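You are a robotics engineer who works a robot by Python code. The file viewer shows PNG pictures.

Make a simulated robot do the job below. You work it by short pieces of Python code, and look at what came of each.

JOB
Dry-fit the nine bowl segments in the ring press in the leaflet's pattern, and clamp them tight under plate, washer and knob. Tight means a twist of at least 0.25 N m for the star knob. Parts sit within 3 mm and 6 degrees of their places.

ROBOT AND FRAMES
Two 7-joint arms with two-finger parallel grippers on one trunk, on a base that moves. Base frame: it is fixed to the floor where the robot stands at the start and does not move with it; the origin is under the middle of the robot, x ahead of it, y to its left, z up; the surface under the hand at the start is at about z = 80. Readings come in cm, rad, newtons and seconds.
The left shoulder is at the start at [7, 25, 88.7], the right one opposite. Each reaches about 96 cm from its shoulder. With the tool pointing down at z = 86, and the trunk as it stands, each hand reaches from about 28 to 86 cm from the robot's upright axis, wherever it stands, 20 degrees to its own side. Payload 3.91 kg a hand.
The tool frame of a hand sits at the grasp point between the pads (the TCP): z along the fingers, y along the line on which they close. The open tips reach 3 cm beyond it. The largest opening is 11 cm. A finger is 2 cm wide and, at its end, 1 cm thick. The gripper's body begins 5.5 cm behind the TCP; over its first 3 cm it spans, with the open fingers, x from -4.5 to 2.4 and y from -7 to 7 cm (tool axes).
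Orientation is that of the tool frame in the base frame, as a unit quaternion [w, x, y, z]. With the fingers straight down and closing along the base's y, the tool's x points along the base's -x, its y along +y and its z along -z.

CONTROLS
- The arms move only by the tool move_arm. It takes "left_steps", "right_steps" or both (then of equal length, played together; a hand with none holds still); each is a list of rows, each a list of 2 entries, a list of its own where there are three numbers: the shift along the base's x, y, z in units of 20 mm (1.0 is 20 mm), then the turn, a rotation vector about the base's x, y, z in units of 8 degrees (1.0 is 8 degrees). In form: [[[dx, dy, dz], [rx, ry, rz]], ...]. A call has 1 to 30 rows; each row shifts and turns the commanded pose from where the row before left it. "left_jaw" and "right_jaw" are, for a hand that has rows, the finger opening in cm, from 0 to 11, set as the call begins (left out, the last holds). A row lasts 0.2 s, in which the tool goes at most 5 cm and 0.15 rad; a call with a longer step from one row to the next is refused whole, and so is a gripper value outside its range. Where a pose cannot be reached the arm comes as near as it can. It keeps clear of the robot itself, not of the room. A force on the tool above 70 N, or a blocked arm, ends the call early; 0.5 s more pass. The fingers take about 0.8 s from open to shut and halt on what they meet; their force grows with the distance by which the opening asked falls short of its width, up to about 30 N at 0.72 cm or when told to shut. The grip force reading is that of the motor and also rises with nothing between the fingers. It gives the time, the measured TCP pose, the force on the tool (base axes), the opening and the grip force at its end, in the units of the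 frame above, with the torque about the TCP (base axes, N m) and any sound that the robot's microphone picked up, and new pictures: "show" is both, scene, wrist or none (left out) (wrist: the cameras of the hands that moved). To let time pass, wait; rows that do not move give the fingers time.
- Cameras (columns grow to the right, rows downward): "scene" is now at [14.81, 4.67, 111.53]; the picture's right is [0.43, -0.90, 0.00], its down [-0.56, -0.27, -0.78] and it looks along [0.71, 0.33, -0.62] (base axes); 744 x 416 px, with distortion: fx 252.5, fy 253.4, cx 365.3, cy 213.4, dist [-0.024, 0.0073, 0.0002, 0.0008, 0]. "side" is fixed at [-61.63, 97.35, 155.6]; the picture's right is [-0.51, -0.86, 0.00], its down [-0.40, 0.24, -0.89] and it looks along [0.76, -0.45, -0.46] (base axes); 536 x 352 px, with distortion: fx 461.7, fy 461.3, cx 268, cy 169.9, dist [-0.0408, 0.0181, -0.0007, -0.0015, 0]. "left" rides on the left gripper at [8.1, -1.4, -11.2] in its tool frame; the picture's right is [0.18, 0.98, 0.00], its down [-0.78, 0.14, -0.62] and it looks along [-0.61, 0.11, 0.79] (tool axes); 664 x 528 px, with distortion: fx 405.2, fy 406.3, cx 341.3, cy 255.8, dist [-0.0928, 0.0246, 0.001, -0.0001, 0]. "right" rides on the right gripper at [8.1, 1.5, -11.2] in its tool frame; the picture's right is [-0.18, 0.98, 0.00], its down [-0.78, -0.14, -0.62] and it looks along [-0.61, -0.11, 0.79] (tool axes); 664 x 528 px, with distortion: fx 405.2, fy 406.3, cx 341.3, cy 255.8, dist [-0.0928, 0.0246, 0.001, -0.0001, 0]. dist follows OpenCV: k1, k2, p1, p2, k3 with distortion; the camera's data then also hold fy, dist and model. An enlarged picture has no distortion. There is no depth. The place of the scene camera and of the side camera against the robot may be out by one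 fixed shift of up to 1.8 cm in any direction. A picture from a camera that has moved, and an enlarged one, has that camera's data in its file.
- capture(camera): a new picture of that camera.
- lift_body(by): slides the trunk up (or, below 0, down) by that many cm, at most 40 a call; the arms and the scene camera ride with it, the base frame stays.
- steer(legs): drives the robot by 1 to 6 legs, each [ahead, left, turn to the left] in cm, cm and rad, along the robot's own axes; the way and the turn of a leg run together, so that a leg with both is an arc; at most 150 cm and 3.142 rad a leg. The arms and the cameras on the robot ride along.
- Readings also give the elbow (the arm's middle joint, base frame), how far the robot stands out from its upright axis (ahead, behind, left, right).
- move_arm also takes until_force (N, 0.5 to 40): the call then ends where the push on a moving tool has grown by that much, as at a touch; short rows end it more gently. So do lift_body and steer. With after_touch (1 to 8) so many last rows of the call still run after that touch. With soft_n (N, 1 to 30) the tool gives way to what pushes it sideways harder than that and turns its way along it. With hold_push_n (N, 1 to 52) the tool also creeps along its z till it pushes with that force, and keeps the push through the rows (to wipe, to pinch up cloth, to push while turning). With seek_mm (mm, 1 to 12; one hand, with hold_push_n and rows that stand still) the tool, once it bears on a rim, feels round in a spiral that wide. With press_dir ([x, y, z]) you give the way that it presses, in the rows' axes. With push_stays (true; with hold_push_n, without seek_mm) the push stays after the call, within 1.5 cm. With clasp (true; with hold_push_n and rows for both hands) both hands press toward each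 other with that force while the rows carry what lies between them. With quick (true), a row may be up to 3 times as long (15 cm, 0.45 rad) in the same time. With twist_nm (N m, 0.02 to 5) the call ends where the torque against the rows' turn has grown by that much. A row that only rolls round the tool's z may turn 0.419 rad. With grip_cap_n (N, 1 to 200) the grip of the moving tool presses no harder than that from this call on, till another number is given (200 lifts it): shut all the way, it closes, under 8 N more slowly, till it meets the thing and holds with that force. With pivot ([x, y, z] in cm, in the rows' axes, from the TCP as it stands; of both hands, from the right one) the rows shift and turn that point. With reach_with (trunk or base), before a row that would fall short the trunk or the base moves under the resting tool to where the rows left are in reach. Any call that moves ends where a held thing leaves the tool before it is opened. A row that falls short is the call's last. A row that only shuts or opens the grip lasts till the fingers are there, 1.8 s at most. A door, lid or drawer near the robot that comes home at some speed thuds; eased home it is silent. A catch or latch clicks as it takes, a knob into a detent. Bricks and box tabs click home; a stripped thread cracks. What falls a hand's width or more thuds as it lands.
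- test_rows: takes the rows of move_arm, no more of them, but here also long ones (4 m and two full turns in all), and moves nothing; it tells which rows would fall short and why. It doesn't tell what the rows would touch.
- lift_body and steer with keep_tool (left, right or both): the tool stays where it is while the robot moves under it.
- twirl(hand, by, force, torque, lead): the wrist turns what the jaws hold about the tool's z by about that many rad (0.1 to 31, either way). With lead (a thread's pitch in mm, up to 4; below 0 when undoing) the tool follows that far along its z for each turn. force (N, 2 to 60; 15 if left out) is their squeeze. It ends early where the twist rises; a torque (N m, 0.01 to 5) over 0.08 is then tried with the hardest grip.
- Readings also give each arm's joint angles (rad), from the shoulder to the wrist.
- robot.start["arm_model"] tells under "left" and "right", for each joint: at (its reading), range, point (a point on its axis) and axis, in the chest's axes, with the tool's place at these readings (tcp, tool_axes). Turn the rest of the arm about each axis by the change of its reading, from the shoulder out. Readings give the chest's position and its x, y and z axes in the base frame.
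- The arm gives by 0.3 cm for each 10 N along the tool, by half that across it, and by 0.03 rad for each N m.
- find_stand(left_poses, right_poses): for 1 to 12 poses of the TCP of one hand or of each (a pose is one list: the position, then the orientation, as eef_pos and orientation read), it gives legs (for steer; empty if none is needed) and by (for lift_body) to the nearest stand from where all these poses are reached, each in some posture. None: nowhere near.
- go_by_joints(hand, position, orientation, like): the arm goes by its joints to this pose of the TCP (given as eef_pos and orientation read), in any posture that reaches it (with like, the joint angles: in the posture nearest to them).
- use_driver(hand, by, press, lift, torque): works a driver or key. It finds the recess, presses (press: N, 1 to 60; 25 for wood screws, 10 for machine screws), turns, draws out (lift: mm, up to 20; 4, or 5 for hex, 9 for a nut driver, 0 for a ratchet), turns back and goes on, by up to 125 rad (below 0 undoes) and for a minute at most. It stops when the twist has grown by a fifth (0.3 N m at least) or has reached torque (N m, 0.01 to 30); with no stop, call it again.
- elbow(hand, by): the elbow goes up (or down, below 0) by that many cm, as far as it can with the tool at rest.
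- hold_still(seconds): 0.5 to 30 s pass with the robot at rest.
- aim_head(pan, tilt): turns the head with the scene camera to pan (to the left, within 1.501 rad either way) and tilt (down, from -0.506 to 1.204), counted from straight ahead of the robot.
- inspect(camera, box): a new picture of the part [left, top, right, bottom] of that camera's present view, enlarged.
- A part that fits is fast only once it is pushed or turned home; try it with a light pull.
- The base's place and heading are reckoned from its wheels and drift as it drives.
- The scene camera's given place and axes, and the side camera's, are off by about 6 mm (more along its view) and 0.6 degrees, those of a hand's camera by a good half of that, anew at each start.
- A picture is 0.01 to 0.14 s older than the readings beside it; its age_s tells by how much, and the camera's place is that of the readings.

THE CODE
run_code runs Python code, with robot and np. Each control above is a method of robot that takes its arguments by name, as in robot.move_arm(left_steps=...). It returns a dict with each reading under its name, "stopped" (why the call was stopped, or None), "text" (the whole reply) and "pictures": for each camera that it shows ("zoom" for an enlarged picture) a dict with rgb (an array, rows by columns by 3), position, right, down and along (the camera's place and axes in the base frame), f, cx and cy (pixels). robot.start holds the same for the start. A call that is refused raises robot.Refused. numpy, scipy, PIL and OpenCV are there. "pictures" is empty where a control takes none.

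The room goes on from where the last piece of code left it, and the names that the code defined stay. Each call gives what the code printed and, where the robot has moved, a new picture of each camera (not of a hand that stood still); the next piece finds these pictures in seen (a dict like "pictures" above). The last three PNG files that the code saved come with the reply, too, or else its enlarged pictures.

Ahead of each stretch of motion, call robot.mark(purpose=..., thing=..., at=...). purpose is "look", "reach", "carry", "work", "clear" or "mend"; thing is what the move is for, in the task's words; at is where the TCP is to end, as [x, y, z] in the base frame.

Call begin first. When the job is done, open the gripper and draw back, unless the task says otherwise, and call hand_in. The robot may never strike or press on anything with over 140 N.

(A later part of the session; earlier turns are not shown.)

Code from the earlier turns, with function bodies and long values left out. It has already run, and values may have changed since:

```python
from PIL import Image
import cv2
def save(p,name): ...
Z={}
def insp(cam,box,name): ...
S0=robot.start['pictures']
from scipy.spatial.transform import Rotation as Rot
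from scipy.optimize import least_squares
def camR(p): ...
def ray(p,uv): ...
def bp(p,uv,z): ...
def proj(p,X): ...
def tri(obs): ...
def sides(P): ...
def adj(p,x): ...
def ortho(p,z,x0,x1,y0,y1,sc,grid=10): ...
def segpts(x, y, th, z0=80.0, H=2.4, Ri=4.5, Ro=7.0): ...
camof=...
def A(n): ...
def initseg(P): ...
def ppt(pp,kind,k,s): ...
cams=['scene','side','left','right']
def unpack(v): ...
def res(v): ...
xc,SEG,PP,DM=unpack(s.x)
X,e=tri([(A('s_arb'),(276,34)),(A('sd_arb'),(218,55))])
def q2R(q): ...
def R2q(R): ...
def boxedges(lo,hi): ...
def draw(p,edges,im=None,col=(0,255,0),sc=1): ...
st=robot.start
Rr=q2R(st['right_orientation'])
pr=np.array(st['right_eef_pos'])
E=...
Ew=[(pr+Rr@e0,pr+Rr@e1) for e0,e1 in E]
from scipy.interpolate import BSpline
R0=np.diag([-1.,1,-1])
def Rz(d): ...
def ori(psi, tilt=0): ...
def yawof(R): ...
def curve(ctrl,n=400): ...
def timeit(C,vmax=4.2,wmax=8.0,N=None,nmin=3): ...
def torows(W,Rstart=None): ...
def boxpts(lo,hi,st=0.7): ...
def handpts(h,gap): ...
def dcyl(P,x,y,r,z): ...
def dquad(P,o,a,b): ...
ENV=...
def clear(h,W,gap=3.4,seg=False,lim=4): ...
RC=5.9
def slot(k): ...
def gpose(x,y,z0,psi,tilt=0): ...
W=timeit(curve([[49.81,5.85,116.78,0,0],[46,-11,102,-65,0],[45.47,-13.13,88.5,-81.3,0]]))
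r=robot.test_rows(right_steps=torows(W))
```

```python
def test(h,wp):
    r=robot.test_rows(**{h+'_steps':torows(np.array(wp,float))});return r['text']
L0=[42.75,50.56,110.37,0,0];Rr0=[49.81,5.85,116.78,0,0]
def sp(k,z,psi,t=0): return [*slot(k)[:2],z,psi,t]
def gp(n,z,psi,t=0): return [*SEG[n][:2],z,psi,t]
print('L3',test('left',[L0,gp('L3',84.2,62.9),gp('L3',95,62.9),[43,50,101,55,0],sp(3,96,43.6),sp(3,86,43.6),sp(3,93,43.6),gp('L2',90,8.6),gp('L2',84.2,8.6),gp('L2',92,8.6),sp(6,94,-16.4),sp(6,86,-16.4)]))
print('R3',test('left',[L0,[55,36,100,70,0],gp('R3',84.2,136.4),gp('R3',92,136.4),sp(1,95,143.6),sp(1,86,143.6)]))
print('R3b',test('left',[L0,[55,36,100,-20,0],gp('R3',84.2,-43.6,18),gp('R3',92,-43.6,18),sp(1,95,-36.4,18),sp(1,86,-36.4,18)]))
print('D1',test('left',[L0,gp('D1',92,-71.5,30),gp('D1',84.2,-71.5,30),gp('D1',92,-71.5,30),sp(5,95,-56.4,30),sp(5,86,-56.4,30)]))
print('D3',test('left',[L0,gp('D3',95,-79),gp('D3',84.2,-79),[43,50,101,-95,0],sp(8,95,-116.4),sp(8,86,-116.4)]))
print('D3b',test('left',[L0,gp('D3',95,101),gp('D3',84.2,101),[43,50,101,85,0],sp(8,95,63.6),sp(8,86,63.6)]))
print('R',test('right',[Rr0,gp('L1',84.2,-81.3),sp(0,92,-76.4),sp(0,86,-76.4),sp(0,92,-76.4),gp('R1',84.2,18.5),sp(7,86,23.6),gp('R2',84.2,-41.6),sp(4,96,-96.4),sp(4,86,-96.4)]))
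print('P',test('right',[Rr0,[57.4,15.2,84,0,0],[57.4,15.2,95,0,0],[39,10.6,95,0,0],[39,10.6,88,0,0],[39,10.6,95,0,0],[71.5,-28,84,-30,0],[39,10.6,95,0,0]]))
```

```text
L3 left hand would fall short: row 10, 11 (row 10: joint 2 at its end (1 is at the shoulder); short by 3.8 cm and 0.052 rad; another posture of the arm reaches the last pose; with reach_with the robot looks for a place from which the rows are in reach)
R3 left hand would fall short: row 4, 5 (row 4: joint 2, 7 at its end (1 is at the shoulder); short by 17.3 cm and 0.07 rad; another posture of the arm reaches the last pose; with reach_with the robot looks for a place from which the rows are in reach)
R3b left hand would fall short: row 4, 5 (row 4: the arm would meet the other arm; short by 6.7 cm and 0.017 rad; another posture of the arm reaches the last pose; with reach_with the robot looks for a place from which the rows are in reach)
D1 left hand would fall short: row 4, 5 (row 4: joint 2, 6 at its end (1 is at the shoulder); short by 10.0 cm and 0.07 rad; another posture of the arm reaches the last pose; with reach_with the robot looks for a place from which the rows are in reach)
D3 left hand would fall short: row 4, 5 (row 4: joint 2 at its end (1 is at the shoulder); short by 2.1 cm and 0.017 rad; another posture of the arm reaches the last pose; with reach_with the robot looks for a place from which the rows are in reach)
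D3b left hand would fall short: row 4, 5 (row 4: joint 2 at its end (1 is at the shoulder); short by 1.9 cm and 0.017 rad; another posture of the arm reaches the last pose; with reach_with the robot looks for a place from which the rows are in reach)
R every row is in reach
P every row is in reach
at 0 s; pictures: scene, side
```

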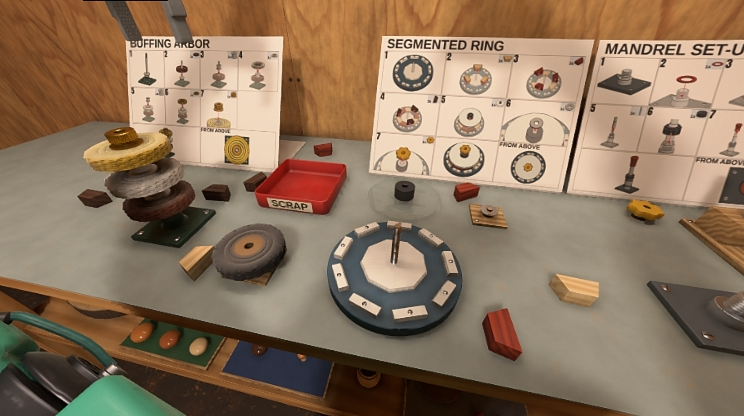

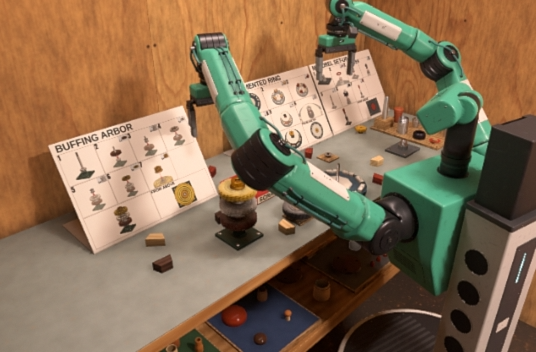

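```python
AM=robot.start['arm_model']
def rodr(a,t):
    K=np.array([[0,-a[2],a[1]],[a[2],0,-a[0]],[-a[1],a[0],0]]);return np.eye(3)+np.sin(t)*K+(1-np.cos(t))*K@K
for h in AM:
    for k in ('at','range','point','axis','tcp','tool_axes'): AM[h][k]=np.array(AM[h][k],float)
    AM[h]['axis']/=np.linalg.norm(AM[h]['axis'],axis=1)[:,None]
CH=(np.array(st['chest position']),np.array(st['chest axes']).T)
def fk(h,q,dz=0,ch=None):
    m=AM[h];c,R=ch or CH;R=R.copy();t=c+[0,0,dz];pts=[];ax=[]
    for i in range(7):
        pts.append(R@m['point'][i]+t);ax.append(R@m['axis'][i])
        Ri=rodr(m['axis'][i],q[i]-m['at'][i]);t=t+R@(m['point'][i]-Ri@m['point'][i]);R=R@Ri
    return R@m['tcp']+t,R@m['tool_axes'].T,np.array(pts),np.array(ax)
def ik(h,w,q,dz=0,it=60,ns=0.0):
    q=np.array(q,float);Rg=ori(*w[3:]);lo,hi=AM[h]['range'].T
    for i in range(it):
        p,R,pts,ax=fk(h,q,dz)
        e=np.r_[(w[:3]-p)/30,Rot.from_matrix(Rg@R.T).as_rotvec()]
        J=np.vstack([np.cross(ax,p-pts).T/30,ax.T]);Ji=J.T@np.linalg.inv(J@J.T+1e-4*np.eye(6))
        dq=Ji@e
        if ns and i<it-8:
            g=1/(q-lo+.1)**2-1/(hi-q+.1)**2;dq+=np.clip((np.eye(7)-Ji@J)@g*ns,-.1,.1)
        dq*=min(1,0.4/np.abs(dq).max());q=np.clip(q+dq,lo,hi)
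        if not ns and np.abs(e).max()<1e-4:break
    return q,np.abs(e).max(),np.minimum(q-lo,hi-q).min(),pts[3]
print(fk('left',st['left_joint angles'])[0],fk('right',st['right_joint angles'])[0])
poses={'L3':gp('L3',84.2,62.9),'via':[43,50,101,55,0],'k3':sp(3,86,43.6),'L2':gp('L2',84.2,8.6),'k6':sp(6,86,-16.4),'R3':gp('R3',84.2,136.4),'k1':sp(1,86,143.6),'R3b':gp('R3',84.2,-43.6,17),'k1b':sp(1,86,-36.4,17),'D1':gp('D1',84.2,-71.5,32),'k5':sp(5,86,-56.4,32),'D2':gp('D2',84.2,-4),'D3':gp('D3',84.2,101),'k8':sp(8,86,63.6),'D3b':gp('D3',84.2,-79),'k8b':sp(8,86,-116.4)}
for dz in (0,15,30):
  for wr,q0 in (('A',[2.0,0.6,-1.5,1.7,2.8,-1.6,0]),('B',[2.0,0.6,-1.5,1.7,-0.3,1.6,2.5]),('C',[2.0,0.6,-1.5,1.7,-0.3,1.6,-2.5])):
    print('dz',dz,wr)
    for n,w in poses.items():
        q,e,m,el=ik('left',np.array(w),q0,dz,it=50,ns=0.05);print('  ',n,q,'%.3f %.2f'%(e,m),el.round())
```

```text
2.04 -0.71  1.75 -2.55] 0.000 0.25 [ 39.  35. 111.]
   D2 [ 2.12  1.33 -1.82  1.89 -1.36  1.8  -2.64] 0.000 0.20 [17. 63. 94.]
   D3 [ 0.7   2.15 -0.82  1.68 -1.15  1.49 -1.69] 0.000 0.42 [ -5.  59. 105.]
   k8 [ 2.11  0.55 -1.72  2.03 -1.09  1.5  -0.6 ] 0.000 0.48 [ 37.  44. 107.]
   D3b [ 1.41  1.92 -1.09  1.68 -1.48  1.89 -3.  ] 1.725 0.00 [-5. 63. 92.]
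   k8b [ 1.47  0.42 -0.98  2.02 -1.38  2.01 -3.  ] 0.541 0.00 [44. 40. 86.]
dz 15 A
   L3 [ 0.85  1.73 -0.98  1.6   1.68 -1.44  0.99] 0.000 0.56 [  4.  65. 108.]
   via [ 2.25  1.48 -1.84  1.95  1.78 -1.93  1.45] 0.000 0.08 [ 12.  65. 107.]
   k3 [ 1.79  0.78 -1.75  2.46  1.65 -1.44  2.43] 0.000 0.05 [ 36.  52. 110.]
   L2 [ 0.79  1.82 -0.9   2.51  1.58 -1.37  1.01] 0.106 0.00 [  2.  64. 111.]
   k6 [ 1.78  0.46 -1.73  2.27  1.68 -1.4   1.5 ] 0.000 0.24 [ 43.  41. 111.]
   R3 [ 1.57  0.88 -1.58  1.3   1.57 -1.56 -3.  ] 0.486 0.00 [ 34.  55. 104.]
   k1 [ 1.73  0.78 -1.71  2.26  1.64 -1.48 -2.32] 0.000 0.26 [ 36.  52. 108.]
   R3b [ 1.73  0.71 -1.92  1.14  1.68 -1.68 -0.37] 0.000 0.33 [ 38.  50. 108.]
   k1b [ 1.85  0.64 -1.87  2.1   1.9  -1.56  0.75] 0.000 0.41 [ 39.  47. 112.]
   D1 [ 2.    1.36 -2.15  2.12  1.29 -1.88 -0.54] 0.000 0.13 [ 17.  64. 107.]
   k5 [ 1.91  0.25 -1.93  2.11  2.11 -1.59  0.71] 0.000 0.41 [ 44.  33. 116.]
   D2 [ 1.38  1.39 -1.37  1.96  1.54 -1.6   0.5 ] 0.000 0.41 [ 16.  64. 102.]
   D3 [ 0.86  2.02 -1.19  1.75  1.82 -1.25  1.52] 0.000 0.55 [ -4.  62. 114.]
   k8 [ 1.82  0.55 -1.8   2.13  1.7  -1.38  2.65] 0.000 0.35 [ 41.  44. 112.]
   D3b [ 0.88  2.01 -1.21  1.75  1.8  -1.26 -1.62] 0.000 0.55 [ -4.  62. 114.]
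   k8b [ 1.75  0.56 -1.73  2.13  1.67 -1.44 -0.48] 0.000 0.38 [ 41.  45. 110.]
dz 15 B
   L3 [ 1.28  1.7  -1.34  1.6  -1.53  1.52  3.  ] 1.133 0.00 [  4.  65. 105.]
   via [ 2.56  1.47 -2.17  1.95 -1.34  1.89  3.  ] 1.586 0.00 [ 11.  65. 108.]
   k3 [ 2.97 -0.4  -2.57  2.51  1.06  0.56  3.  ] 0.549 0.00 [ 15.   8. 139.]
   L2 [ 1.51  1.76 -1.54  2.51 -1.59  1.55  3.  ] 1.043 0.00 [  2.  65. 104.]
   k6 [ 2.83 -0.4  -2.57  2.28  0.47  0.44  3.  ] 0.107 0.00 [ 20.   8. 138.]
   R3 [ 1.65  0.88 -1.72  1.3  -1.5   1.5  -0.35] 0.000 0.51 [ 34.  54. 106.]
   k1 [ 1.78  0.78 -1.76  2.26 -1.48  1.44  0.82] 0.000 0.26 [ 36.  52. 109.]
   R3b [ 1.8   0.69 -2.04  1.14 -1.38  1.63  2.77] 0.000 0.24 [ 38.  49. 110.]
   k1b [ 2.59 -0.05 -2.57  2.13 -0.32  0.78  3.  ] 0.300 0.00 [ 30.  22. 137.]
   D1 [ 1.99  1.36 -2.14  2.12 -1.86  1.88  2.61] 0.000 0.13 [ 17.  64. 107.]
   k5 [ 2.65 -0.39 -2.57  2.11 -0.17  0.96  2.96] 0.009 0.00 [ 26.   9. 135.]
   D2 [ 1.57  1.39 -1.58  1.96 -1.58  1.56  3.  ] 0.640 0.00 [ 16.  64. 104.]
   D3 [ 0.72  2.04 -1.13  1.75 -1.27  1.18 -1.65] 0.000 0.52 [ -3.  61. 117.]
   k8 [ 2.97 -0.4  -2.57  2.29  1.15  0.73  3.  ] 0.914 0.00 [ 15.   8. 139.]
   D3b [ 0.69  2.05 -1.12  1.75 -1.25  1.16  1.49] 0.000 0.51 [ -3.  61. 117.]
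   k8b [ 1.87  0.54 -1.86  2.13 -1.42  1.33  2.65] 0.000 0.36 [ 41.  44. 114.]
dz 15 C
   L3 [ 0.76  1.74 -0.91  1.6  -1.45  1.42 -2.16] 0.000 0.58 [  4.  65. 108.]
   via [ 2.26  1.48 -1.85  1.95 -1.36  1.93 -1.69] 0.000 0.08 [ 12.  65. 107.]
   k3 [ 1.79  0.78 -1.75  2.46 -1.49  1.43 -0.71] 0.000 0.05 [ 36.  52. 110.]
   L2 [ 0.75  1.83 -0.87  2.51 -1.56  1.36 -2.14] 0.107 0.00 [  2.  64. 111.]
   k6 [ 1.82  0.46 -1.76  2.27 -1.45  1.37 -1.65] 0.000 0.24 [ 43.  41. 112.]
   R3 [ 1.66  0.88 -1.73  1.3  -1.49  1.5  -0.35] 0.000 0.51 [ 34.  54. 106.]
   k1 [ 1.52  0.77 -1.47  2.24 -1.54  1.67 -3.  ] 2.450 0.00 [ 37.  52. 102.]
   R3b [ 1.66  0.73 -1.78  1.15 -1.55  1.74 -3.  ] 0.480 0.00 [ 38.  50. 106.]
   k1b [ 1.84  0.64 -1.86  2.1  -1.24  1.57 -2.39] 0.000 0.41 [ 39.  47. 112.]
   D1 [ 2.31  1.28 -2.52  2.12 -1.79  1.77 -3.  ] 0.548 0.00 [ 17.  63. 111.]
   k5 [ 1.89  0.26 -1.91  2.11 -1.04  1.61 -2.42] 0.000 0.40 [ 45.  33. 115.]
   D2 [ 1.42  1.39 -1.42  1.96 -1.59  1.59 -2.64] 0.000 0.36 [ 16.  64. 103.]
   D3 [ 0.73  2.04 -1.14  1.75 -1.27  1.19 -1.64] 0.000 0.52 [ -3.  61. 117.]
   k8 [ 1.8   0.56 -1.78  2.13 -1.45  1.4  -0.49] 0.000 0.38 [ 41.  44. 111.]
   D3b [ 1.48  1.96 -1.53  1.75 -1.54  1.52 -3.  ] 1.728 0.00 [ -6.  63. 105.]
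   k8b [ 1.56  0.57 -1.52  2.13 -1.55  1.61 -3.  ] 0.612 0.00 [ 42.  45. 104.]
dz 30 A
   L3 [ 0.78  1.62 -1.24  1.51  1.64 -1.12  0.99] 0.000 0.89 [  8.  65. 119.]
   via [ 1.11  1.57 -1.08  2.04  1.59 -1.6   1.43] 0.000 0.40 [  9.  65. 119.]
   k3 [ 1.22  0.78 -1.69  2.38  1.14 -1.5   2.38] 0.000 0.14 [ 35.  52. 108.]
   L2 [ 0.62  1.61 -1.27  2.49  1.04 -1.16  1.14] 0.000 0.02 [  8.  65. 119.]
   k6 [ 1.38  0.46 -1.81  2.2   1.24 -1.42  1.49] 0.000 0.32 [ 43.  41. 111.]
   R3 [ 1.41  0.83 -1.72  1.21  1.56 -1.28 -3.  ] 0.512 0.00 [ 35.  53. 114.]
   k1 [ 1.38  0.76 -1.78  2.18  1.26 -1.38 -2.31] 0.000 0.33 [ 37.  51. 113.]
   R3b [ 1.39  0.68 -1.69  1.04  1.45 -1.57 -0.38] 0.000 0.44 [ 39.  49. 112.]
   k1b [ 1.47  0.63 -1.87  2.02  1.55 -1.5   0.77] 0.000 0.49 [ 40.  47. 115.]
   D1 [ 1.26  1.3  -1.74  2.    1.04 -1.69 -0.46] 0.000 0.32 [ 19.  63. 115.]
   k5 [ 1.55  0.23 -2.02  2.01  1.75 -1.57  0.76] 0.000 0.44 [ 46.  32. 117.]
   D2 [ 0.98  1.32 -1.3   1.88  1.34 -1.33  0.5 ] 0.000 0.64 [ 17.  63. 113.]
   D3 [ 0.74  1.85 -1.41  1.67  1.75 -0.91  1.54] 0.000 0.72 [  1.  64. 126.]
   k8 [ 1.24  0.57 -1.6   2.06  1.23 -1.52  2.62] 0.000 0.38 [ 40.  45. 107.]
   D3b [ 0.74  1.85 -1.42  1.67  1.75 -0.91 -1.6 ] 0.000 0.72 [  1.  64. 126.]
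   k8b [ 1.38  0.55 -1.76  2.06  1.29 -1.4  -0.48] 0.000 0.45 [ 41.  44. 112.]
dz 30 B
   L3 [ 1.12  1.61 -1.55  1.51 -1.52  1.14  3.  ] 1.127 0.00 [  7.  65. 119.]
   via [ 1.68  1.57 -1.64  2.04 -1.55  1.6   3.  ] 1.571 0.00 [  9.  65. 119.]
   k3 [ 1.23  0.78 -1.7   2.38  1.14 -1.5   2.39] 0.000 0.14 [ 35.  52. 109.]
   L2 [ 1.62  1.62 -2.26  2.49 -2.1   1.2   3.  ] 1.256 0.00 [  7.  65. 117.]
   k6 [ 2.37 -0.4  -2.57  2.21  0.65  0.06  2.8 ] 0.238 0.00 [ 34.   8. 144.]
   R3 [ 1.34  0.83 -1.61  1.21 -1.64  1.33 -0.37] 0.000 0.68 [ 35.  53. 112.]
   k1 [ 1.37  0.76 -1.77  2.18 -1.88  1.39  0.83] 0.000 0.33 [ 37.  51. 112.]
   R3b [ 1.43  0.67 -1.79  1.04 -1.62  1.53  2.77] 0.000 0.23 [ 39.  48. 114.]
   k1b [ 2.28 -0.2  -2.57  2.11 -0.3   0.45  3.  ] 0.473 0.00 [ 38.  16. 143.]
   D1 [ 1.15  1.3  -1.61  2.   -2.13  1.72  2.67] 0.000 0.29 [ 19.  63. 114.]
   k5 [ 2.28 -0.4  -2.57  2.02 -0.3   0.69  3.  ] 0.225 0.00 [ 36.   8. 141.]
   D2 [ 0.21  0.5   0.18  1.88 -2.61  2.01  3.  ] 0.128 0.00 [16. 45. 85.]
   D3 [ 0.58  1.86 -1.31  1.67 -1.34  0.86 -1.61] 0.000 0.71 [  2.  64. 127.]
   k8 [ 1.25  0.57 -1.61  2.06  1.23 -1.52  2.62] 0.000 0.38 [ 40.  45. 108.]
   D3b [ 0.58  1.86 -1.31  1.67 -1.34  0.86  1.53] 0.000 0.71 [  2.  64. 127.]
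   k8b [ 1.29  0.56 -1.65  2.06 -1.89  1.48  2.63] 0.000 0.37 [ 41.  45. 109.]
dz 30 C
   L3 [ 0.76  1.62 -1.21  1.51 -1.51  1.12 -2.16] 0.000 0.85 [  8.  65. 119.]
   via [ 1.11  1.57 -1.08  2.04 -1.55  1.6  -1.71] 0.000 0.40 [  9.  65. 119.]
   k3 [ 1.35  0.77 -1.82  2.38 -1.98  1.41 -0.72] 0.000 0.14 [ 36.  51. 112.]
   L2 [ 0.6   1.61 -1.26  2.49 -2.1   1.16 -2.  ] 0.000 0.02 [  8.  65. 119.]
   k6 [ 1.45  0.44 -1.87  2.2  -1.87  1.35 -1.62] 0.000 0.32 [ 44.  40. 114.]
   R3 [ 1.35  0.83 -1.62  1.21 -1.64  1.32 -0.37] 0.000 0.68 [ 35.  53. 112.]
   k1 [ 2.03  0.36 -2.56  2.19 -1.65  0.69 -3.  ] 2.283 0.00 [ 42.  39. 133.]
   R3b [ 1.47  0.67 -1.86  1.04 -1.57  1.5  -3.  ] 0.490 0.00 [ 39.  48. 115.]
   k1b [ 1.51  0.62 -1.91  2.02 -1.57  1.47 -2.37] 0.000 0.49 [ 41.  47. 116.]
   D1 [ 1.99  1.11 -2.57  1.99 -1.9   1.38 -3.  ] 0.392 0.00 [ 25.  60. 125.]
   k5 [ 1.55  0.23 -2.03  2.01 -1.38  1.56 -2.38] 0.000 0.45 [ 46.  32. 117.]
   D2 [ 1.12  1.33 -1.47  1.88 -1.78  1.29 -2.64] 0.000 0.37 [ 18.  63. 114.]
   D3 [ 0.62  1.86 -1.33  1.67 -1.35  0.87 -1.61] 0.000 0.71 [  2.  64. 127.]
   k8 [ 1.44  0.54 -1.82  2.06 -1.82  1.35 -0.47] 0.000 0.45 [ 42.  44. 114.]
   D3b [ 1.32  1.86 -1.81  1.67 -1.54  1.08 -3.  ] 1.719 0.00 [ -2.  64. 121.]
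   k8b [ 1.89  0.31 -2.33  2.06 -1.59  0.85 -3.  ] 0.533 0.00 [ 44.  36. 129.]
at 0 s; pictures: none, as the robot has not moved
```

```python
robot.mark(purpose='reach',thing='light bowl segment',at=[45.5,-13.1,84.2])
r=robot.lift_body(by=35,keep_tool='both');print(r['text'])
r=robot.aim_head(pan=0.3,tilt=1.1);LAST=r;print(r['head pan, tilt'])
```

```text
time: 5.9
left_eef_pos: [42.88, 50.6, 110.23]
left_orientation: [-0.001, -0.001, 1.0, 0.0]
left_contact_force: [0.4, -0.6, -0.4]
left_ft_torque: [0.01, -0.01, -0.04]
left_finger_gap: 11.01
left_finger_force: 0.0
left_joint angles: [0.119, 1.712, -0.056, 2.033, 1.724, -1.564, 0.449]
left_elbow: [8.43, 64.47, 129.37]
right_eef_pos: [49.77, 5.89, 116.67]
right_orientation: [-0.001, 0.0, 1.0, -0.001]
right_contact_force: [0.7, 0.1, 0.0]
right_ft_torque: [-0.01, -0.01, -0.02]
right_finger_gap: 11.0
right_finger_force: 0.1
right_joint angles: [2.087, 0.173, -1.843, 1.707, -1.08, 1.353, -1.733]
right_elbow: [41.97, -29.86, 143.29]
trunk travel left (down, up): [-67.2, 26.8]
robot x, y, heading: [-0.0, -0.05, 0.003]
stands out: [54.3, 29.0, 72.4, 36.2]
chest position: [0.32, 0.17, 123.73]
chest axes: [[1.0, 0.0, -0.0031], [0.0, 1.0, -0.0019], [0.0031, 0.0019, 1.0]]
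head pan, tilt: [0.44, 0.668]
[0.3, 1.098]
at 7 s; pictures: scene, side
```

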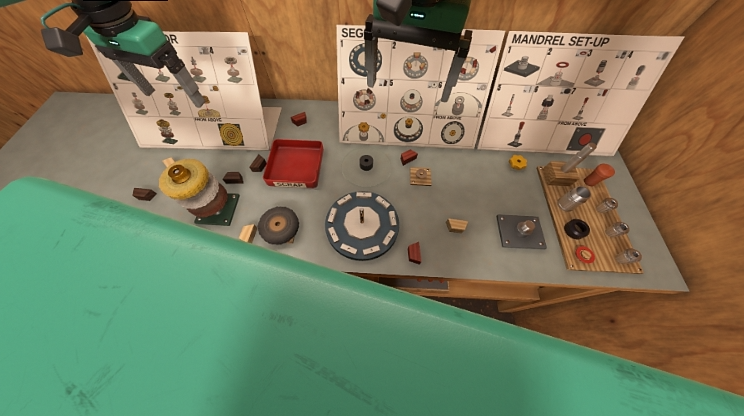

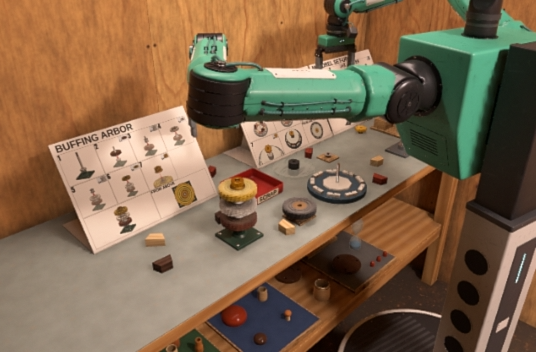

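```python
CUR={'left':np.array([42.82,50.58,110.3,0,0]),'right':np.array([49.78,5.87,116.72,0,0])}
def brief(r,h):
    R=q2R(r[h+'_orientation'])
    print('t',r['time'],'stop',r['stopped'],'pos',r[h+'_eef_pos'],'cmd',CUR[h],'roterr',np.degrees(Rot.from_matrix(R@ori(*CUR[h][3:]).T).as_rotvec()))
    print('  F',r[h+'_contact_force'],'T',r[h+'_ft_torque'],'gap',r[h+'_finger_gap'],r[h+'_finger_force'],'q',r[h+'_joint angles'],'el',r[h+'_elbow'],'chest',r['chest position'])
    for l in r['text'].split('\n'):
        if not l.startswith(('time','left_','right_','trunk','robot x','stands','chest','head')): print('  >>',l)
def plan(h,ctrl,**k): return timeit(curve([CUR[h]]+[np.array(c,float) for c in ctrl]),**k)
def run(h,W,jaw=None,check=True,**kw):
    global LAST
    rows=torows(W)
    if check:
        t=robot.test_rows(**{h+'_steps':rows})['text']
        if not t.startswith('every row'): print('NOT RUN:',t);return None
    if jaw is not None: kw[h+'_jaw']=jaw
    r=robot.move_arm(**{h+'_steps':rows},**kw);LAST=r
    CUR[h]=W[-1].copy()
    if r['stopped']: CUR[h][:3]=r[h+'_eef_pos']
    brief(r,h);return r
def look(cam,X,rad,name):
    p=robot.capture(camera=cam)['pictures'][cam];Z[name+'_full']=p;camof[name+'_full']=cam
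    q=adj(p,xc[cam]) if cam in('scene','side') else p
    uv=proj(q,X)[0];d=(np.array(X)-q['position'])@camR(q)[:,2];s=rad/d*p['f'];H,W_=p['rgb'].shape[:2];a=W_/H
    box=[max(0,int(uv[0]-s*a)),max(0,int(uv[1]-s)),min(W_,int(uv[0]+s*a)),min(H,int(uv[1]+s))]
    camof[name]=cam;z=insp(cam,box,name)
    if cam in CUR:
        for o in (z,p): o['tcp']=np.array(LAST[cam+'_eef_pos']);o['R']=q2R(LAST[cam+'_orientation']);o['cmd']=CUR[cam].copy();o['gap']=LAST[cam+'_finger_gap'];o['q']=LAST[cam+'_joint angles']
    return z
look('scene',[39,10.65,82.5],11,'s2_press');look('side',[39,10.65,84],9,'sd2_press')
W=plan('right',[[46,-11,102,-65,0],gp('L1',87.5,-81.3)]);print(clear('right',W))
r=run('right',W,jaw=3.8)
look('right',[45.47,-13.13,82],5.5,'hL1');
```

```text
{}
t 10.8 stop None pos [45.41, -13.39, 87.7] cmd [ 45.47 -13.13  87.5  -81.3    0.  ] roterr [-0.01  0.16 -0.1 ]
  F [0.6, -1.1, 0.4] T [0.0, 0.0, -0.04] gap 3.76 0.1 q [1.684, 0.559, -2.201, 2.059, -1.768, 1.025, -0.194] el [41.66, -44.77, 126.58] chest [0.38, 0.12, 123.58]
  >> right joints allow a turn about the tool's z of: [3.316, -2.793]
at 11 s; pictures: scene, right, side, s2_press.png, sd2_press.png, hL1.png
```

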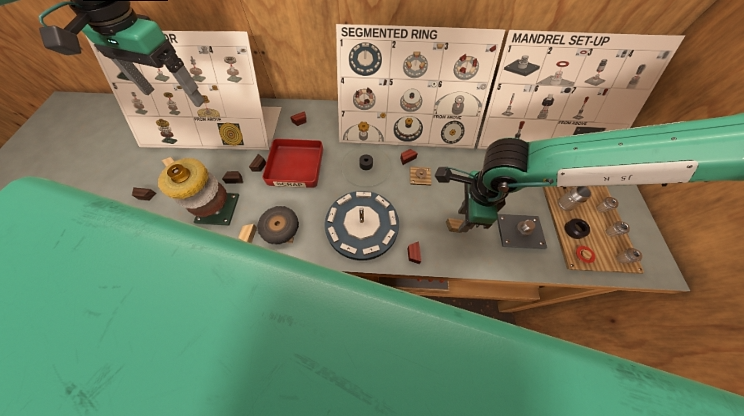

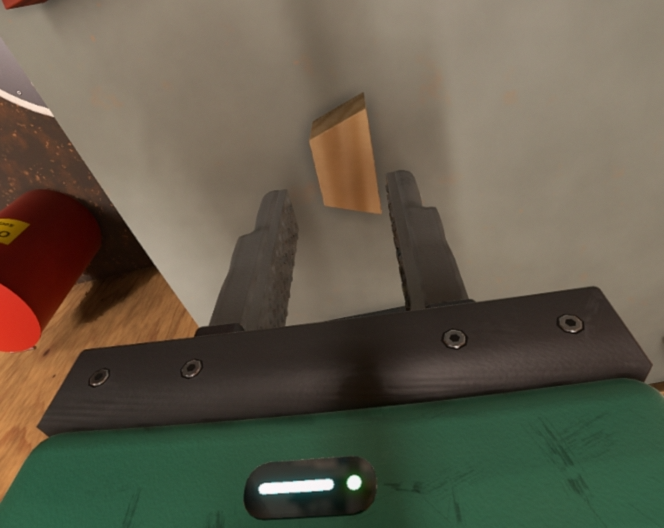

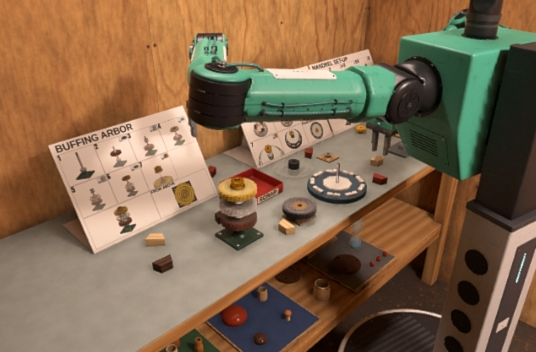

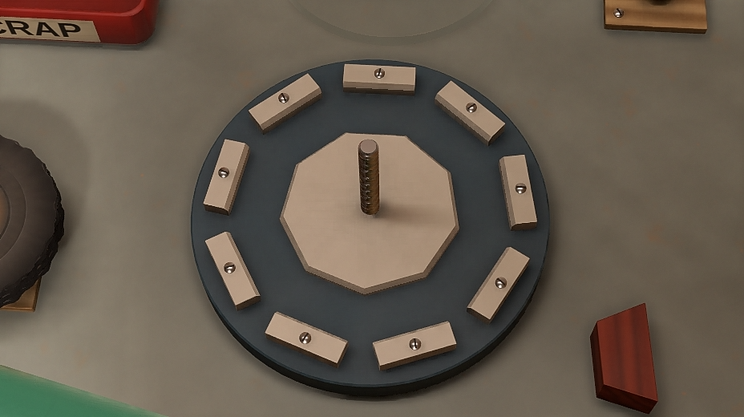

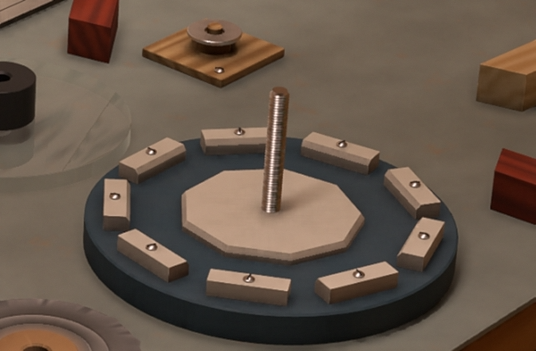

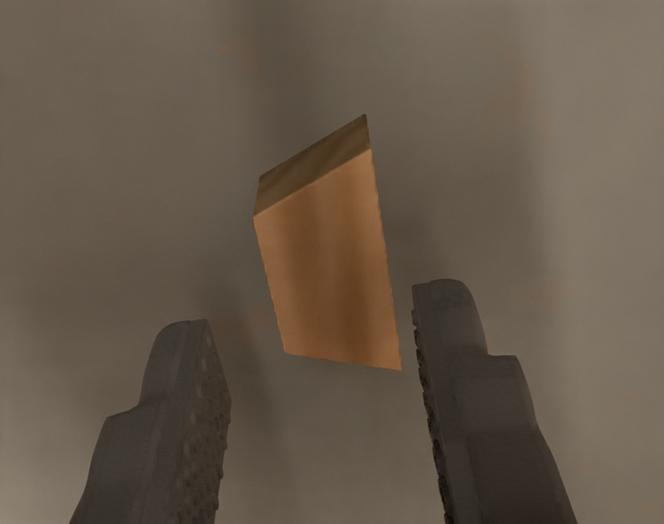

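```python
from scipy.spatial import ConvexHull
from scipy.ndimage import map_coordinates,gaussian_filter
SE=[(0,1),(1,2),(2,3),(3,0),(4,5),(5,6),(6,7),(7,4),(0,4),(1,5),(2,6),(3,7)]
def corners(lo,hi): return np.array([[x,y,z] for x in(lo[0],hi[0]) for y in(lo[1],hi[1]) for z in(lo[2],hi[2])],float)
CAMT={'left':np.array([8.1,-1.4,-11.2]),'right':np.array([8.1,1.5,-11.2])}
def camRt(h):
    s=1 if h=='right' else -1;al=np.array([-0.6055,-0.1095*s,0.7883]);al/=np.linalg.norm(al);rt=np.array([-0.1778*s,0.9841,0]);rt-=al*(rt@al);rt/=np.linalg.norm(rt);return np.c_[rt,np.cross(al,rt),al]
def toolof(p,h):
    R=camR(p)@camRt(h).T;return np.array(p['position'])-R@CAMT[h],R
HC={'left':np.zeros(6),'right':np.zeros(6)}   # camera mount corrections in tool axes
def A(n):
    c=camof[n];p=Z[n]
    if c in HC:
        t,R=toolof(p,c);return adj(p,np.r_[R@HC[c][:3],R@HC[c][3:]])
    return adj(p,xc[c])
def handocc(n):
    c=camof[n]
    if c not in HC: return []
    t,R=toolof(Z[n],c);g=Z[n].get('gap',11)/2
    B=[corners((-1.2,g-.12,-6),(1.2,g+1.25,3.2)),corners((-1.2,-g-1.25,-6),(1.2,-g+.12,3.2)),corners((-1.2,g,-6),(1.3,g+1.75,.7)),corners((-1.2,-g-1.75,-6),(1.3,-g,.7)),corners((-4.5,-7,-10),(2.6,7,-5.3))]
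    return [b@R.T+t for b in B]
def visible(o,X,occ,eps=0.01):
    ok=np.ones(len(X),bool);D=X-o
    for V in occ:
        Eq=ConvexHull(V).equations;a=Eq[:,:3]@o+Eq[:,3]+eps;b=D@Eq[:,:3].T
        with np.errstate(all='ignore'): t=-a/b
        tin=np.where(b<0,t,-np.inf).max(1);tout=np.where(b>0,t,np.inf).min(1)
        ok&=~((tin<tout)&(tin<1)&(tout>0))
    return ok
def samples(E,ns):
    E=np.array(E);u=np.linspace(.1,.9,ns)
    X=(E[:,None,0]*(1-u)[None,:,None]+E[:,None,1]*u[None,:,None]).reshape(-1,3)
    T=np.repeat(E[:,1]-E[:,0],ns,0);return X,T/np.linalg.norm(T,axis=1)[:,None]
def match(p,X,T,occ,w,thr=1.2):
    if 'blur' not in p: p['blur']=gaussian_filter(np.asarray(p['rgb'],float),(1,1,0))
    im=p['blur'];uv=proj(p,X);d=proj(p,X+T*.02)-uv;d/=np.linalg.norm(d,axis=1)[:,None]+1e-12;nr=np.c_[-d[:,1],d[:,0]]
    ok=visible(np.array(p['position']),X,occ)&(uv[:,0]>w+2)&(uv[:,1]>w+2)&(uv[:,0]<im.shape[1]-w-3)&(uv[:,1]<im.shape[0]-w-3)&((X-p['position'])@camR(p)[:,2]>1)
    s=np.arange(-w-.5,w+.6,.5);G=uv[:,None,None]+s[None,:,None,None]*nr[:,None,None]+np.array([-1.5,0,1.5])[None,None,:,None]*d[:,None,None]
    V=np.stack([map_coordinates(im[...,c],[G[...,1],G[...,0]],order=1).mean(2) for c in range(3)],-1)
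    g=np.linalg.norm(V[:,2:]-V[:,:-2],axis=2);s=s[1:-1]
    pk=np.zeros_like(g,bool);pk[:,1:-1]=(g[:,1:-1]>=g[:,:-2])&(g[:,1:-1]>=g[:,2:])
    i=np.clip(np.argmax(pk*g*np.exp(-.5*(s/(w*.6))**2),1),1,len(s)-2);k=np.arange(len(X))
    a,b,c=g[k,i-1],g[k,i],g[k,i+1];off=s[i]+.5*np.clip(.5*(a-c)/(a-2*b+c-1e-9),-1,1);ok&=(b>thr)&pk[k,i]
    return ok,uv+off[:,None]*nr,nr
def efit(ps,model,v0,sig,ws=(14,7,4,3),ns=10,out=None,occ=None):
    # model(v)->(edges, occluders); ps: list of picture names
    v0=np.array(v0,float);v=v0.copy();P=[A(n) for n in ps];O=[handocc(n)+(occ or []) for n in ps]
    for w in ws:
        E,oc=model(v);X,T=samples(E,ns);M=[match(p,X,T,oc+o,w) for p,o in zip(P,O)]
        def f(v):
            X,_=samples(model(v)[0],ns)
            return np.concatenate([((proj(p,X[ok])-uv[ok])*nr[ok]).sum(1)/.5 for p,(ok,uv,nr) in zip(P,M)]+[(v-v0)/np.array(sig)])
        s=least_squares(f,v,loss='soft_l1' if w>5 else 'cauchy',f_scale=2,x_scale=np.array(sig));v=s.x
    e=np.abs(s.fun[:-len(v)])*.5
    print('  fit n=%d inl=%.2f med=%.2f'%(len(e),(e<1.2).mean(),np.median(e)),v)
    if out:
        E,oc=model(v);X,T=samples(E,ns*2);ims=[]
        for p,o in zip(P,O):
            im=np.ascontiguousarray(p['rgb']).astype(np.uint8).copy()
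            for u in proj(p,X[visible(np.array(p['position']),X,oc+o)]):
                if 0<=u[0]<im.shape[1]-1 and 0<=u[1]<im.shape[0]-1: im[int(round(u[1])),int(round(u[0]))]=(0,255,0)
            ims.append(np.pad(im,((0,528-im.shape[0]),(0,0),(0,0))))
        Image.fromarray(np.hstack(ims)).save(out+'.png')
    return v
def segmodel(v):
    P=segpts(*v);return [(P[i],P[j]) for i,j in SE],[P]
def pressmodel(pp):
    E=[];O=[]
    for k in range(9):
        g={(a,s):ppt(pp,a,k,s) for a in('to','bo','bi','cb','ct') for s in(-1,1)};O.append(np.array(list(g.values())))
        for a in('to','bo','bi','cb','ct'): E.append((g[a,-1],g[a,1]))
        for s in(-1,1): E+=[(g['to',s],g['ct',s]),(g['bo',s],g['bi',s])]
        for a in('nt','nc','nb'): E.append((ppt(pp,a,k,0),ppt(pp,a,k+1,0)))
    O.append(np.array([ppt(pp,a,k,0) for a in('nt','nc','nb') for k in range(9)]))
    O.append(np.array([[pp[0]+.6*np.cos(t),pp[1]+.6*np.sin(t),z] for t in np.arange(8)*np.pi/4 for z in(pp[3],pp[14]+.1)]))
    return E,O
p=Z['hL1'];print(toolof(p,'right')[0],p['tcp'],fk('right',p['q'],ch=(np.array(LAST['chest position']),np.array(LAST['chest axes']).T))[0])
print(np.degrees(Rot.from_matrix(toolof(p,'right')[1]@p['R'].T).as_rotvec()))
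v=efit(['hL1'],segmodel,[*SEG['L1'],*DM],[1,1,10,1,.3,.3,.3],out='f1')
v=efit(['hL1'],segmodel,[*SEG['L1'],*DM],[1,1,10,.001,.3,.3,.3])
v=efit(['hL1','r_light'],segmodel,[*SEG['L1'],*DM],[1,1,10,1,.3,.3,.3])
v=efit(['s2_press','sd2_press','press'],pressmodel,PP,[1,1,3,1]+[.2]*10+[.001],ws=(5,3,2),ns=4,out='f2')
for n in ['s2_press','sd2_press','press']: efit([n],pressmodel,PP,[1,1,3,.001]+[.2]*10+[.001],ws=(5,3,2),ns=4)
```

```text
[ 45.17 -13.35  87.62] [ 45.41 -13.39  87.7 ] [ 45.21 -13.59  87.8 ]
[-0.04  0.04 -0.12]
  fit n=90 inl=1.00 med=0.19 [ 45.37 -13.13   8.5   80.04   2.35   4.49   7.06]
  fit n=90 inl=1.00 med=0.19 [ 45.37 -13.18   8.5   79.93   2.36   4.52   7.1 ]
  fit n=142 inl=0.91 med=0.33 [ 45.4  -12.53   8.52  81.51   2.26   4.34   6.68]
  fit n=832 inl=0.92 med=0.26 [38.93 10.68 13.64 81.76  7.24  8.59  2.    0.86  0.19  0.3   4.54  0.58  0.19  0.31 89.18]
  fit n=226 inl=0.88 med=0.40 [39.1  10.71 13.86 81.74  7.17  8.68  2.04  0.79  0.17  0.42  4.64  0.43  0.21  0.44 89.18]
  fit n=299 inl=0.97 med=0.17 [38.97 10.66 13.68 81.74  7.24  8.59  2.    0.86  0.18  0.3   4.56  0.58  0.21  0.29 89.18]
  fit n=316 inl=0.97 med=0.13 [38.95 10.68 13.64 81.74  7.25  8.59  2.    0.86  0.19  0.3   4.53  0.59  0.18  0.34 89.18]
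at 11 s; pictures: f1.png
```

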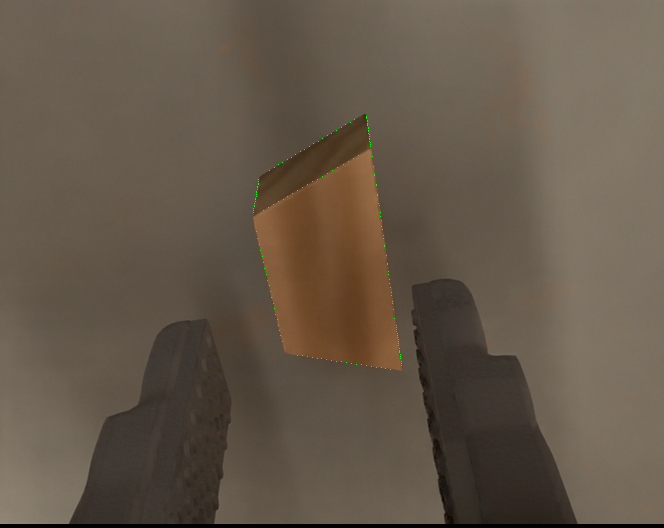

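```python
t,R=toolof(Z['hL1'],'right')
look('right',t+R@[0,0,2.2],2.8,'hR_f');look('side',[45.4,-13.2,83.5],5,'sd_L1')
def fingE(n,t,R,g): 
    E=boxedges((-1,g,0.5),(1,g+1,3))+boxedges((-1,-g-1,.5),(1,-g,3));return [(t+R@a,t+R@b) for a,b in E]
im1=draw(A('hR_f'),fingE('hR_f',t,R,1.88),im=np.clip(Z['hR_f']['rgb']*1.8,0,255).astype(np.uint8))
im2=draw(A('sd_L1'),fingE('',t,R,1.88)+segmodel([*SEG['L1'],*DM])[0],sc=2)
Image.fromarray(im1).save('g1.png');Image.fromarray(im2).save('g2.png')
print(Z['hR_f']['position'],Z['hL1']['position'])
```

```text
[45.5  -5.11 98.81] [45.5  -5.11 98.81]
at 11 s; pictures: sd_L1.png, g1.png, g2.png
```

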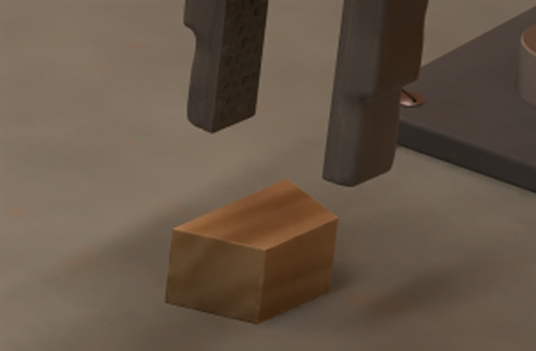

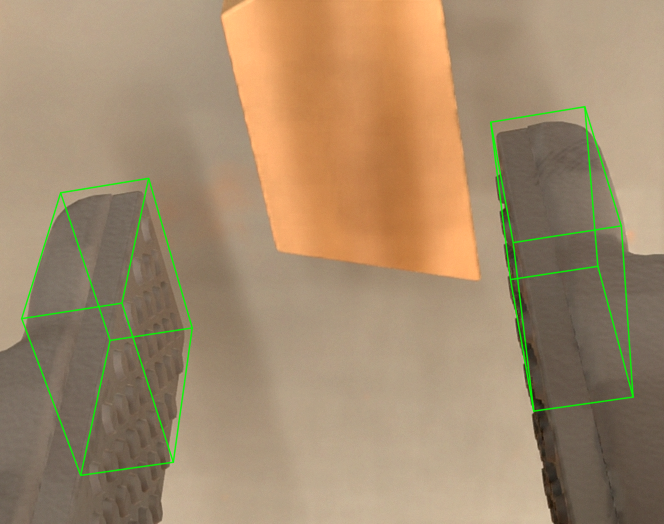

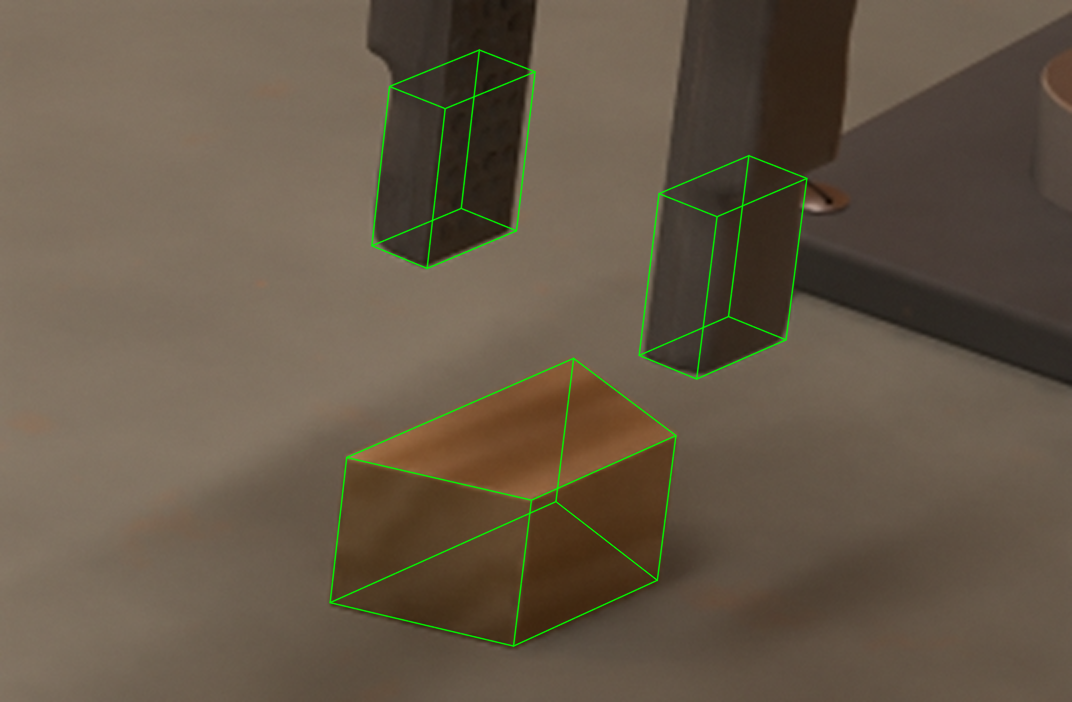

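```python
def line(h,d,N=3):
    u=np.linspace(0,1,N+1);u=u*u*(3-2*u)*.5+u*.5
    return CUR[h]+u[:,None]*np.r_[d,np.zeros(5-len(d))]
def grip(h,jaw,n=1,**kw): return run(h,np.tile(CUR[h],(n+1,1)),jaw=jaw,check=False,**kw)
h='right';CUR[h][:3]=[45.22,-13.36,87.64]
r=run(h,line(h,[0.21,0.2,-3.48]))
r=grip(h,0)
look(h,[45.45,-13.15,81.8],4,'gL1')
v=efit(['gL1'],segmodel,[*SEG['L1'],*DM],[1,1,10,.001,.3,.3,.3]);print(toolof(Z['gL1'],h)[0])
```

```text
t 11.8 stop None pos [45.48, -13.08, 84.15] cmd [ 45.43 -13.16  84.16 -81.3    0.  ] roterr [-0.1   0.24 -0.19]
  F [0.9, -0.4, -0.6] T [0.01, 0.03, 0.0] gap 3.76 0.1 q [1.614, 0.531, -2.217, 2.007, -1.827, 0.995, -0.18] el [42.11, -43.91, 123.9] chest [0.4, 0.12, 123.58]
  >> right joints allow a turn about the tool's z of: [3.316, -2.793]
t 12.3 stop None pos [45.46, -13.02, 84.23] cmd [ 45.43 -13.16  84.16 -81.3    0.  ] roterr [-0.1   0.24 -0.1 ]
  F [-0.6, 0.0, -0.1] T [0.01, 0.03, -0.02] gap 2.51 29.8 q [1.614, 0.529, -2.215, 2.005, -1.824, 0.997, -0.18] el [42.38, -43.88, 123.79] chest [0.39, 0.13, 123.58]
  >> right joints allow a turn about the tool's z of: [3.316, -2.793]
  fit n=53 inl=0.96 med=0.20 [ 45.34 -13.3    8.81  79.93   2.36   4.55   7.15]
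[ 45.33 -13.08  84.22]
at 12 s; pictures: scene, right, side, gL1.png
```

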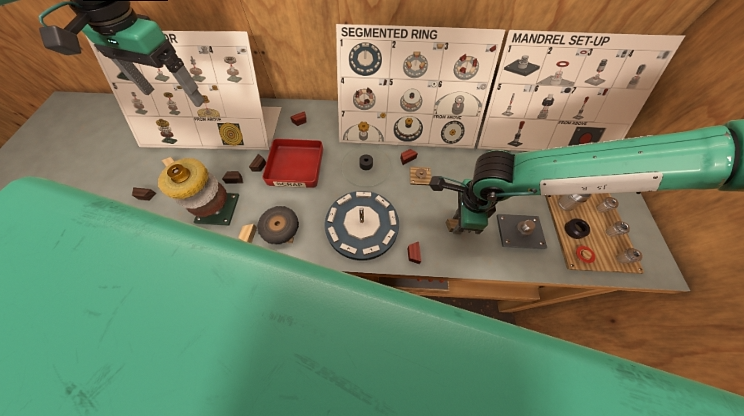

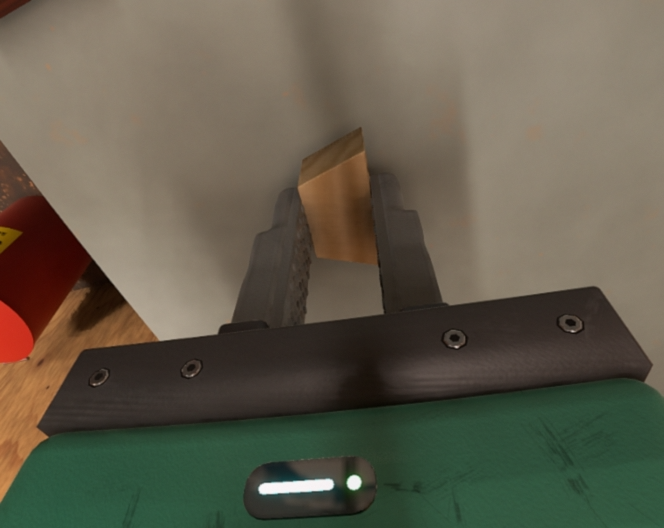

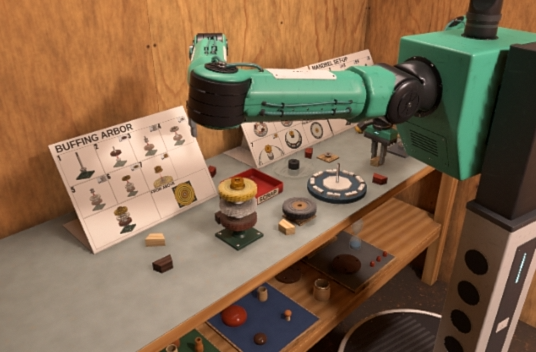

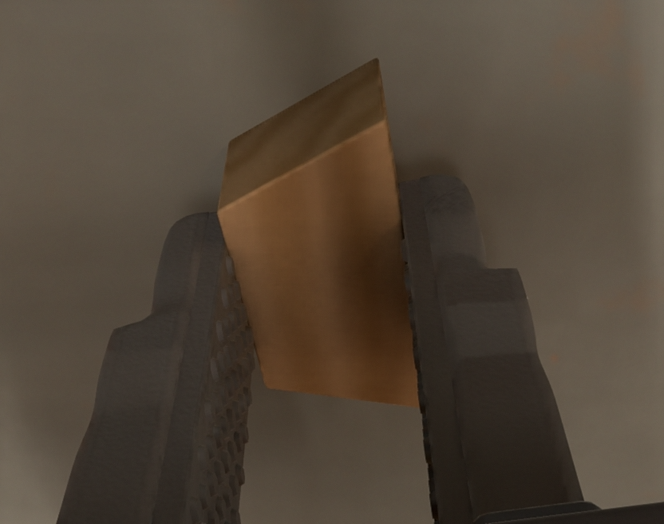

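```python
robot.mark(purpose='carry',thing='light bowl segment',at=sp(0,86,0)[:3])
s0=slot(0);c=CUR[h]
W=plan(h,[[c[0],c[1],90.5,c[3],0],[s0[0],s0[1],92,s0[2]-90,0],[s0[0],s0[1],87.4,s0[2]-90,0]],vmax=3.6);print(W,clear(h,W,2.5,True))
r=run(h,W)
look(h,[*(s0[:2]*.7+PP[:2]*.3),82.5],7,'pL1');look('side',[40.5,11,83.5],7.5,'pL1s');
```

```text
[[ 45.43 -13.16  84.16 -81.3    0.  ]
 [ 45.42 -12.94  85.17 -81.26   0.  ]
 [ 45.38 -11.37  86.87 -80.95   0.  ]
 [ 45.29  -8.44  88.28 -80.38   0.  ]
 [ 45.2   -5.31  89.16 -79.76   0.  ]
 [ 45.1   -2.1   89.71 -79.13   0.  ]
 [ 45.01   1.14  90.01 -78.5    0.  ]
 [ 44.91   4.39  90.06 -77.86   0.  ]
 [ 44.82   7.63  89.8  -77.23   0.  ]
 [ 44.74  10.41  89.1  -76.68   0.  ]
 [ 44.69  11.84  88.07 -76.4    0.  ]
 [ 44.69  12.04  87.4  -76.36   0.  ]] {('fing', 'rod'): (2.4, 9), ('seg', 'rod'): (3.6, 8), ('body', 'rod'): (3.7, 11)}
t 14.9 stop None pos [44.81, 11.94, 87.36] cmd [ 44.69  12.04  87.4  -76.36   0.  ] roterr [-0.04  0.32 -0.08]
  F [0.1, 0.6, -0.4] T [0.0, -0.02, 0.02] gap 2.51 30.0 q [1.566, -0.04, -2.021, 1.649, -1.613, 1.119, -0.105] el [46.85, -21.77, 122.97] chest [0.38, 0.14, 123.61]
  >> right joints allow a turn about the tool's z of: [3.142, -2.793]
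at 15 s; pictures: scene, right, side, pL1.png, pL1s.png
```

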